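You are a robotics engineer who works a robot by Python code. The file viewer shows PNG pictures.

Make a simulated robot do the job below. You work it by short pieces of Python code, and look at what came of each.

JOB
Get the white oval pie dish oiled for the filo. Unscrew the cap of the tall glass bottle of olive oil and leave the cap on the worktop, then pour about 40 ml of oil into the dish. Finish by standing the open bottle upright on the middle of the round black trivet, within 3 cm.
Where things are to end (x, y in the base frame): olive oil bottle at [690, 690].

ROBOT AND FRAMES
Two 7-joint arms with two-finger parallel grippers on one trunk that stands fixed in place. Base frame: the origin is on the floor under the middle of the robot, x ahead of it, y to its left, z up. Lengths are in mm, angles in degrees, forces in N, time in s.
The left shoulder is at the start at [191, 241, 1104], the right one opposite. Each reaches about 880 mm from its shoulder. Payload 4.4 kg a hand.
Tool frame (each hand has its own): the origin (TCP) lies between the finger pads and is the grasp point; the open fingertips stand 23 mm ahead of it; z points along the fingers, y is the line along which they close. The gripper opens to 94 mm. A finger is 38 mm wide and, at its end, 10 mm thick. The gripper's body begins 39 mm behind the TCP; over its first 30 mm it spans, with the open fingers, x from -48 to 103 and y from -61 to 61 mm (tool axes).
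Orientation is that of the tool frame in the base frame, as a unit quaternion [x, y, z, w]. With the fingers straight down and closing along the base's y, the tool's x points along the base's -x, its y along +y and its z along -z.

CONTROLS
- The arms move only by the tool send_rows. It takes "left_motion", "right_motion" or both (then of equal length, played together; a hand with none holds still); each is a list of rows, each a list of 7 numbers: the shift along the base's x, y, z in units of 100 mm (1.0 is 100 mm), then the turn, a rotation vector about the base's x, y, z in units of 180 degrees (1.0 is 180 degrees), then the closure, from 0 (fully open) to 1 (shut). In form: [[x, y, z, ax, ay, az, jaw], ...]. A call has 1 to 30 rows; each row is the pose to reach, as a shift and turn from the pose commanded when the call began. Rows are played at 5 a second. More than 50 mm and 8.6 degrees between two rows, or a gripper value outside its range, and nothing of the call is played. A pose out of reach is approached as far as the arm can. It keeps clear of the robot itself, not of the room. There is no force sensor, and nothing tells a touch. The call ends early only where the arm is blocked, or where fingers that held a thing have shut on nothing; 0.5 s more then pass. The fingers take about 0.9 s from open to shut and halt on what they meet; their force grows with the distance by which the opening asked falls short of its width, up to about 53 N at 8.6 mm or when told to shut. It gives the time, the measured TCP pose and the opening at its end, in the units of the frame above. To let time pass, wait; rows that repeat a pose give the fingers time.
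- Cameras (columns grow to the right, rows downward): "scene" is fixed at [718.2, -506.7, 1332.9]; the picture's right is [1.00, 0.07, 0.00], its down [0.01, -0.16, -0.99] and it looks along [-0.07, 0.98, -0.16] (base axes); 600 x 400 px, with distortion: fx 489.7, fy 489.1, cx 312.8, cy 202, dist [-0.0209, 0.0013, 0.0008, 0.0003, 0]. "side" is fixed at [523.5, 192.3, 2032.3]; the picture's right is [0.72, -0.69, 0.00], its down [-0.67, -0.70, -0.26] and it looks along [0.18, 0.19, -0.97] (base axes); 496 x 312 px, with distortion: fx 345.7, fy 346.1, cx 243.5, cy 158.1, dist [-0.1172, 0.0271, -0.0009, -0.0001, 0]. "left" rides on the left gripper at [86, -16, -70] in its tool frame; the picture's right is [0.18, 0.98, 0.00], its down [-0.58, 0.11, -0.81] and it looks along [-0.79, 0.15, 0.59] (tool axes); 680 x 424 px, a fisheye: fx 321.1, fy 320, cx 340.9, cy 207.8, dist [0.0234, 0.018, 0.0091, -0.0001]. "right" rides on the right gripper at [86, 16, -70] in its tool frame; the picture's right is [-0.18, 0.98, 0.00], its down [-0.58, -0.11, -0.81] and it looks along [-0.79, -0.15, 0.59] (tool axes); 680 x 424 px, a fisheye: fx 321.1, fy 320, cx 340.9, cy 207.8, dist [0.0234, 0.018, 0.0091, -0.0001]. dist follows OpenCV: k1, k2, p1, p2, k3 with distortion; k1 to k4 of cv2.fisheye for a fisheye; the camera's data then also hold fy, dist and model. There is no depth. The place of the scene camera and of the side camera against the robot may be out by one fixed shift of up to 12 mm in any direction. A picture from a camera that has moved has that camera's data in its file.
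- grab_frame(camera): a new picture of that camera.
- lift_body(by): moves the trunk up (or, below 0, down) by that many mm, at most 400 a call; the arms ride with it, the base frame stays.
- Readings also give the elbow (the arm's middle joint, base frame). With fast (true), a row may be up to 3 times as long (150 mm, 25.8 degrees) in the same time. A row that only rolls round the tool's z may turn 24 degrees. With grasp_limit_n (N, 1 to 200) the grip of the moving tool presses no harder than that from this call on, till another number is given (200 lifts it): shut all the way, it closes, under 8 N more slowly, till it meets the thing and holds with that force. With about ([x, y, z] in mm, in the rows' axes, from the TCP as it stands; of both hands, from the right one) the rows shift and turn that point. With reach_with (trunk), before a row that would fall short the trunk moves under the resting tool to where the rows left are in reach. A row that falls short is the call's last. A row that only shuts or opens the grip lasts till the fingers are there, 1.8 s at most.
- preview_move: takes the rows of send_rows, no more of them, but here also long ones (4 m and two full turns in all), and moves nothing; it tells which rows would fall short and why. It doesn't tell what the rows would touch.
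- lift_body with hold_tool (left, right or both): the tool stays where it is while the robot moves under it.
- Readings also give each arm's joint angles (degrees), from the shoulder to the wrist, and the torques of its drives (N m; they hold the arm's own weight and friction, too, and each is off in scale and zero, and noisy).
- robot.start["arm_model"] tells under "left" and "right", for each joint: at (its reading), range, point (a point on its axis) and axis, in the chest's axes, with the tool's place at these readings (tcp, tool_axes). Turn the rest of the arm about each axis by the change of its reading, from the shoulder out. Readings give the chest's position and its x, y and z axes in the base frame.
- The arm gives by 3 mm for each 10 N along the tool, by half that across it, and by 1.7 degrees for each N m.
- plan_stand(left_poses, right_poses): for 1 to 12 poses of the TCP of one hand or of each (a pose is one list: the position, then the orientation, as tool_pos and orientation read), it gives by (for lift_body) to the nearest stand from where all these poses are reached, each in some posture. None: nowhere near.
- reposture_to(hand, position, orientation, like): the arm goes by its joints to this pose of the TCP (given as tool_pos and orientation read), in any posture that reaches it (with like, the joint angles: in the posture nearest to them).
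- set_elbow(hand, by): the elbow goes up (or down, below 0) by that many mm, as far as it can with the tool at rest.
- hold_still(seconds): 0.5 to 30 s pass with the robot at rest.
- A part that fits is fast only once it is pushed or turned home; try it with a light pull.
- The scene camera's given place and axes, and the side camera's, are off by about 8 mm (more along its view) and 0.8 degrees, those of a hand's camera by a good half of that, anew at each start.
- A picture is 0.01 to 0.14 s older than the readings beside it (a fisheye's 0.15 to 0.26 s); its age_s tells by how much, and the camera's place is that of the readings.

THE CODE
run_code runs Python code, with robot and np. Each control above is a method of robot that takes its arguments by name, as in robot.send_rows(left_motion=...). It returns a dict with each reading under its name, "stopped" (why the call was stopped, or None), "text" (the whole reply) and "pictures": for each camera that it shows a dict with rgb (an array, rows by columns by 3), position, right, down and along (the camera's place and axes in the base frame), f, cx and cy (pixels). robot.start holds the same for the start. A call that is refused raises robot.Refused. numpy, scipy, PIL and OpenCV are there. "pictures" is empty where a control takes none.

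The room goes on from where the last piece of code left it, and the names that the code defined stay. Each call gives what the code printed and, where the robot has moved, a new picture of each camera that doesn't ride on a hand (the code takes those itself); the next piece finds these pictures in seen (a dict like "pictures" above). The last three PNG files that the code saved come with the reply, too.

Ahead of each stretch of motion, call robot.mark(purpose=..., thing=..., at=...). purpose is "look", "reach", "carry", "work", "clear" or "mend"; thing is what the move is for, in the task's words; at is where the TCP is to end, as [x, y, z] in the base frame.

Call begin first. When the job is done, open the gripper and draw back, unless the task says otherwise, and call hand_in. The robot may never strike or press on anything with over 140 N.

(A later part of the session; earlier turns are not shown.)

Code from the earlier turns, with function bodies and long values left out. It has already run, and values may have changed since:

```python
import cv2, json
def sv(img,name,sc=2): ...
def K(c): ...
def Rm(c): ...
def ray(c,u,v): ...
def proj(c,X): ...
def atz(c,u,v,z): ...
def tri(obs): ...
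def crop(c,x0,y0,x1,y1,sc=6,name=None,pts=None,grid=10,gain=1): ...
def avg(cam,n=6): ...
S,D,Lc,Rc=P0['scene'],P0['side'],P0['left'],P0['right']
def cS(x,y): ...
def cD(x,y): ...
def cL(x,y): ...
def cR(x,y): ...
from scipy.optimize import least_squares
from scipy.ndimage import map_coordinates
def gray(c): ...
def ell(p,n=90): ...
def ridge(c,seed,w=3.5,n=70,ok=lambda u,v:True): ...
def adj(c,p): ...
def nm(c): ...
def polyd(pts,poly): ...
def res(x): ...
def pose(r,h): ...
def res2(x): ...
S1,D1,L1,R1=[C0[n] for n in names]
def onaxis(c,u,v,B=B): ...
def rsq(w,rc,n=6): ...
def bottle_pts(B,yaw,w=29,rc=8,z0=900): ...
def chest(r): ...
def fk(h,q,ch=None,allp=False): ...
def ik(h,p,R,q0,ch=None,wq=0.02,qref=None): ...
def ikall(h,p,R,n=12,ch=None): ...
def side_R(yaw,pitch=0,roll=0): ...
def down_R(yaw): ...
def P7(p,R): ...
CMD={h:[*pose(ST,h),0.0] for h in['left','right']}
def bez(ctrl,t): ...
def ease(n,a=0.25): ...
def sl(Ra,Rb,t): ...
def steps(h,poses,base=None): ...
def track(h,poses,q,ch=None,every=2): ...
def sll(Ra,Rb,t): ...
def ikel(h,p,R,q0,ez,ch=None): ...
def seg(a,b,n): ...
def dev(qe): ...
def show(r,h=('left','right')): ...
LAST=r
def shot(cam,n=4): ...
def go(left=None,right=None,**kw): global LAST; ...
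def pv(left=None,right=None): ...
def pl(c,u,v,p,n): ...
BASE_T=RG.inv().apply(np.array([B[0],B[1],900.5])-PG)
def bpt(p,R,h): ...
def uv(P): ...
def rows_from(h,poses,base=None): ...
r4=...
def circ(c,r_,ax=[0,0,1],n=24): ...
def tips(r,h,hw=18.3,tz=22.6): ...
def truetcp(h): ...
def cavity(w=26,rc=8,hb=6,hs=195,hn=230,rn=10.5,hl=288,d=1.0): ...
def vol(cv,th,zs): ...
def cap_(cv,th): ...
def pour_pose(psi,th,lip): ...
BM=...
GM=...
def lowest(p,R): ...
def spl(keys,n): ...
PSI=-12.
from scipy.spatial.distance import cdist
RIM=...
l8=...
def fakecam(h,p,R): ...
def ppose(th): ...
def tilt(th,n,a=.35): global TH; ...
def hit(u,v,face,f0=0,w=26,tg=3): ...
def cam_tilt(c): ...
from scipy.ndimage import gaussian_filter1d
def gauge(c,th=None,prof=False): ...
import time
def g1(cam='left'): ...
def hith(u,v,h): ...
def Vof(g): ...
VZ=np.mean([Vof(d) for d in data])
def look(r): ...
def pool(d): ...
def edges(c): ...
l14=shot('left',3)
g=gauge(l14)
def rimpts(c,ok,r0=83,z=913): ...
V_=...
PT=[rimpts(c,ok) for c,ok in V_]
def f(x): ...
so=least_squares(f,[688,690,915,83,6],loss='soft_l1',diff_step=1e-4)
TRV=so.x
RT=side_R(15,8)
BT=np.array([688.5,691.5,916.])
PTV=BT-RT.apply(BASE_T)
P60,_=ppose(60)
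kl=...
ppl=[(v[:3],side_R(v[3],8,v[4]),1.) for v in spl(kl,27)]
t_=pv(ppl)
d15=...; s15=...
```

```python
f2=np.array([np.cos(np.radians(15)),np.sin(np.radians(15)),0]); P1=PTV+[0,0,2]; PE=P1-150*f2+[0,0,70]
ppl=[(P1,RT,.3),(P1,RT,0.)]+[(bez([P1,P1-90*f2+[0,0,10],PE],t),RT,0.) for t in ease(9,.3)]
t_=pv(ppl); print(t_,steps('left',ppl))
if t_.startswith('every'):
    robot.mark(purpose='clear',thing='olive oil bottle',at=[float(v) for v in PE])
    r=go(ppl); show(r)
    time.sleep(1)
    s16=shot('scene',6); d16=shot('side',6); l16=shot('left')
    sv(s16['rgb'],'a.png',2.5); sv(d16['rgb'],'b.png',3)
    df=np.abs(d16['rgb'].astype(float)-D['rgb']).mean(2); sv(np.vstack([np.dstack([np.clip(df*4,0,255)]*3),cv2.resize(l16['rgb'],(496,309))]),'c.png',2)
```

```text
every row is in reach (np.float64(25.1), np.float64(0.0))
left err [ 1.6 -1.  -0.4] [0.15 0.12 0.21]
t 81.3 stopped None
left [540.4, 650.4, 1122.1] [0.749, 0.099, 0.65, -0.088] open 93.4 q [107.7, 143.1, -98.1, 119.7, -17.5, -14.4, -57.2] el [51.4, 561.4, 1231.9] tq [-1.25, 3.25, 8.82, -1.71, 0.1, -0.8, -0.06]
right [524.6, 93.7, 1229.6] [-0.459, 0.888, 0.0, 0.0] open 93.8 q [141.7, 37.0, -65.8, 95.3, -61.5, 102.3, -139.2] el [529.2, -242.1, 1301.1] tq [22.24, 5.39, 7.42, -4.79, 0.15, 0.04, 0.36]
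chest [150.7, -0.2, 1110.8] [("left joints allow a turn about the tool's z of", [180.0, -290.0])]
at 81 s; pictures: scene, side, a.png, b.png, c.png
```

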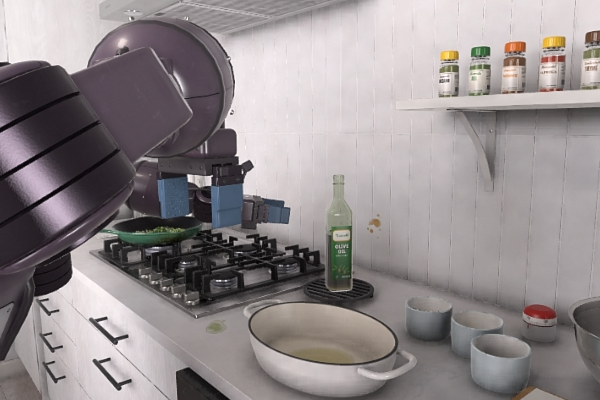

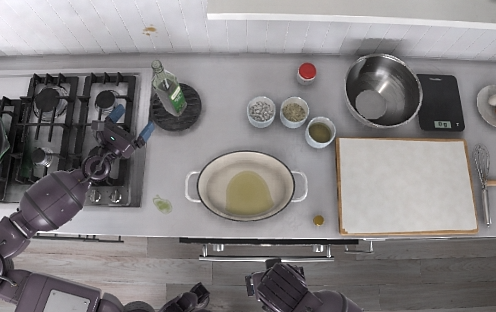

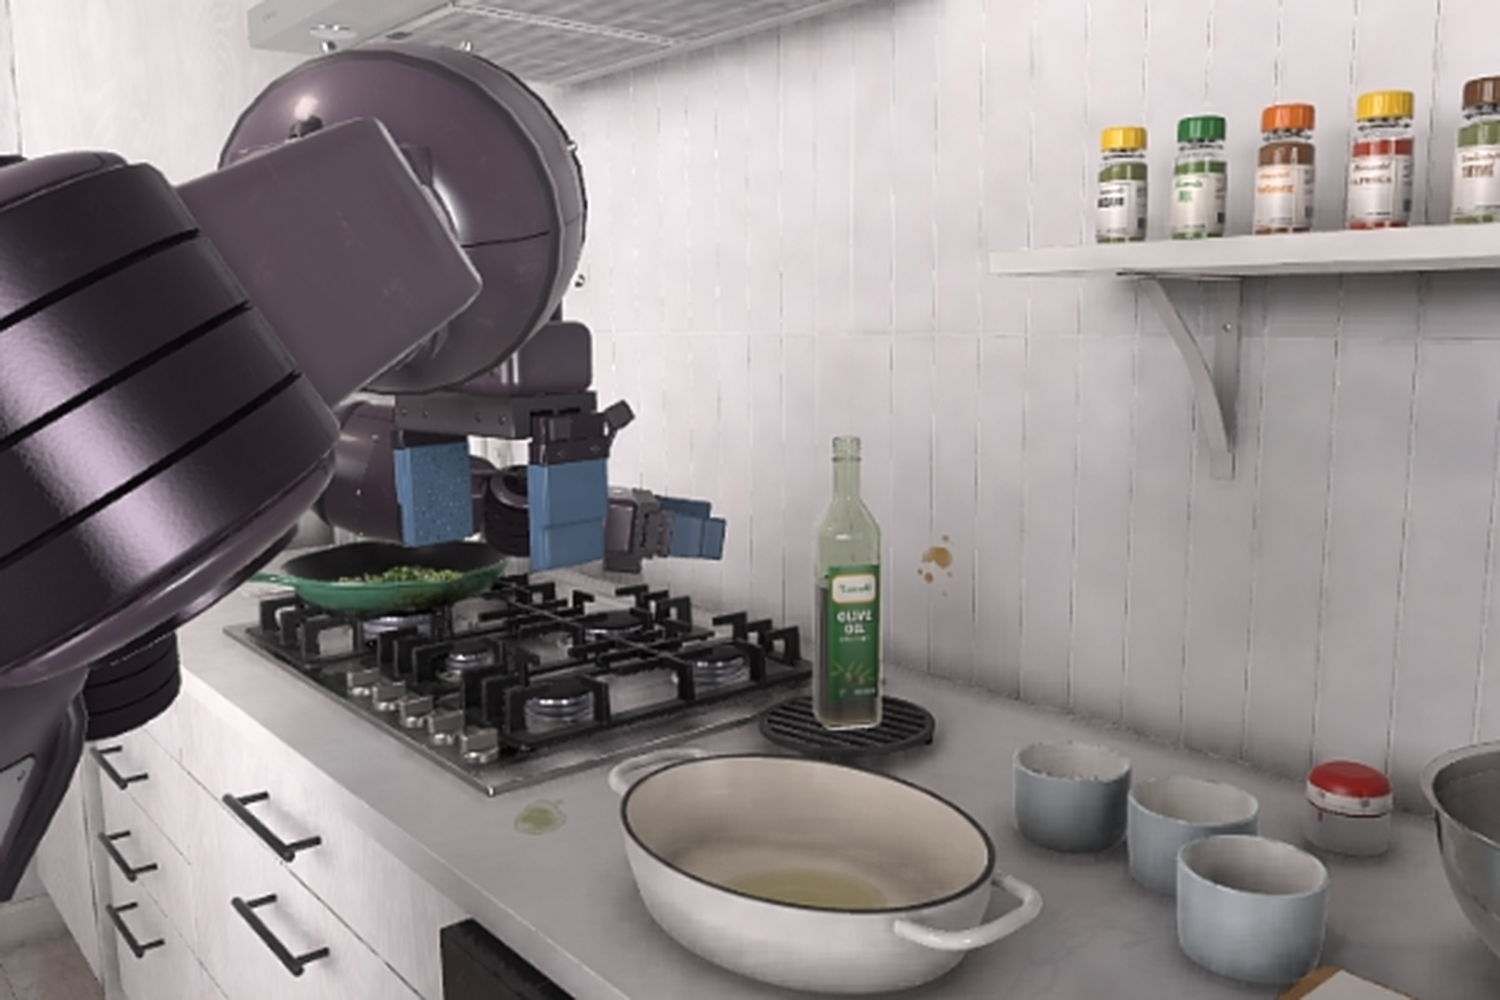

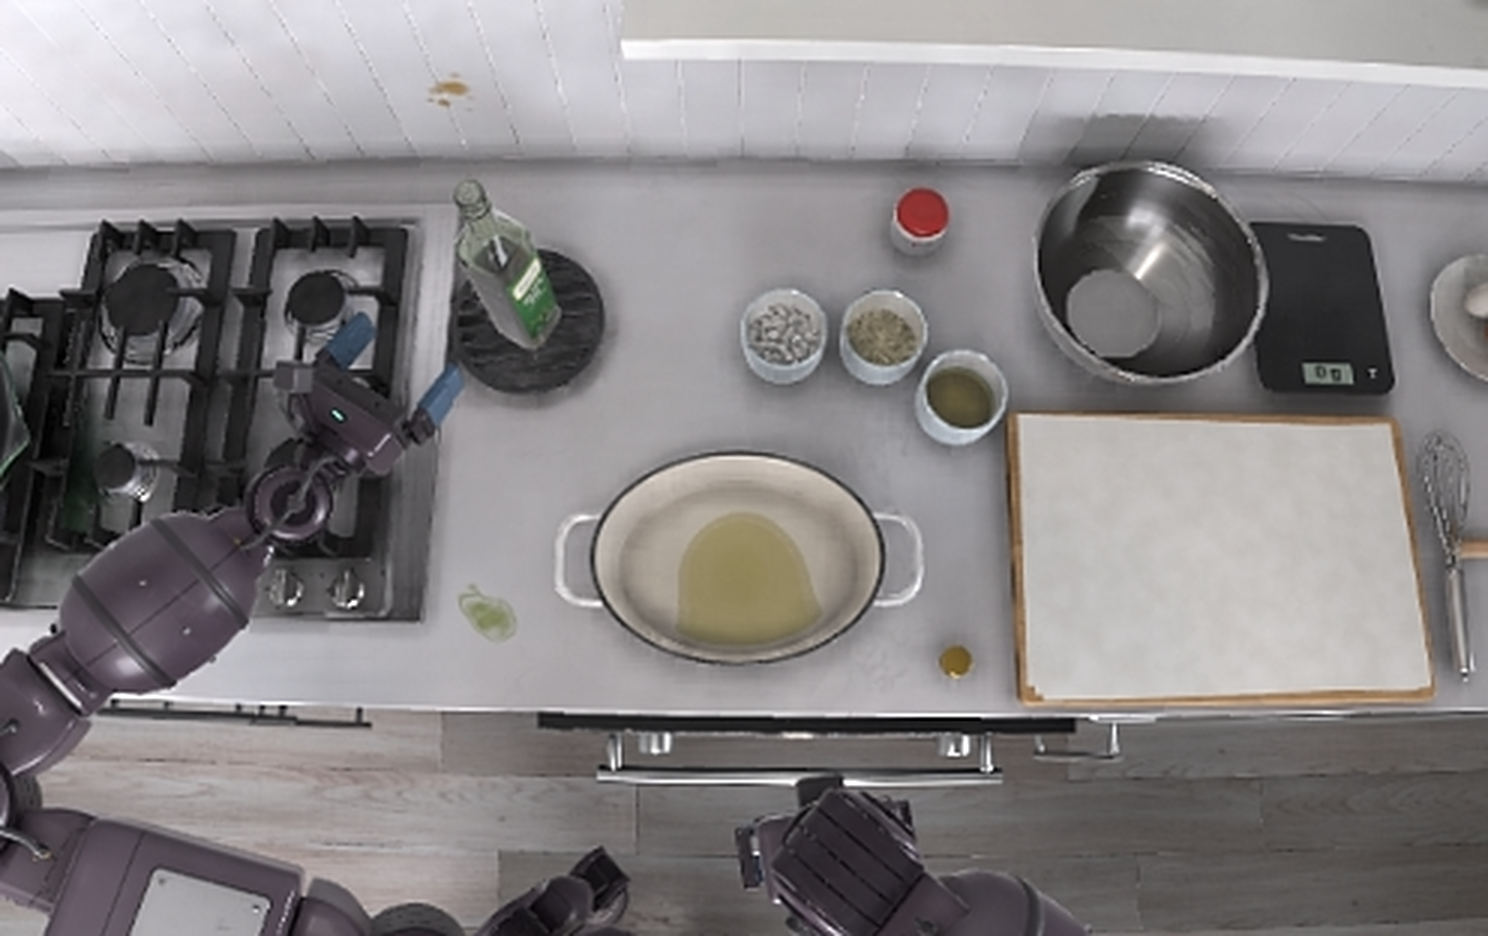

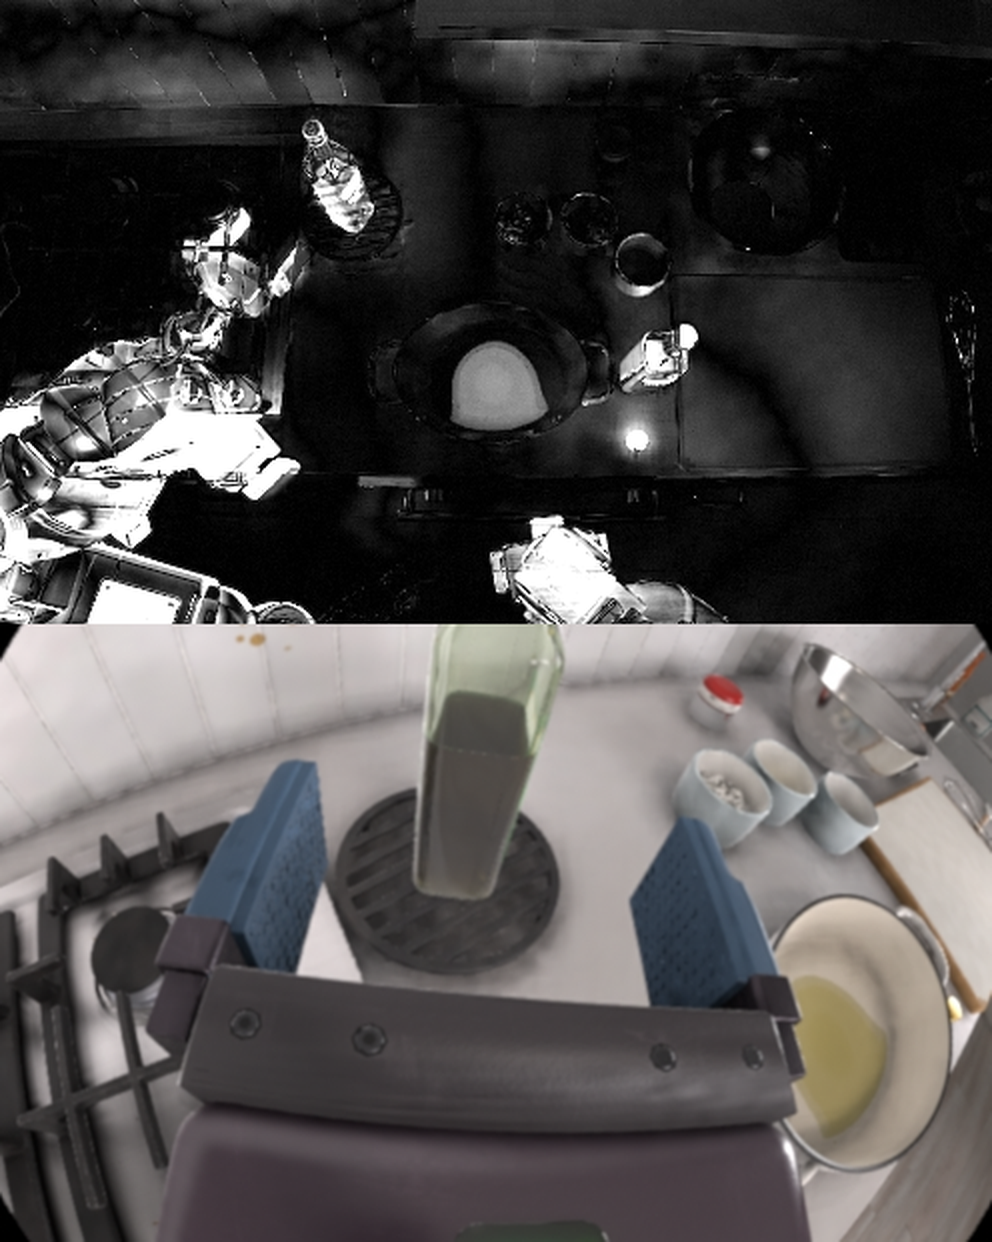

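Request:
hand_in()

```text
Handed in.
```

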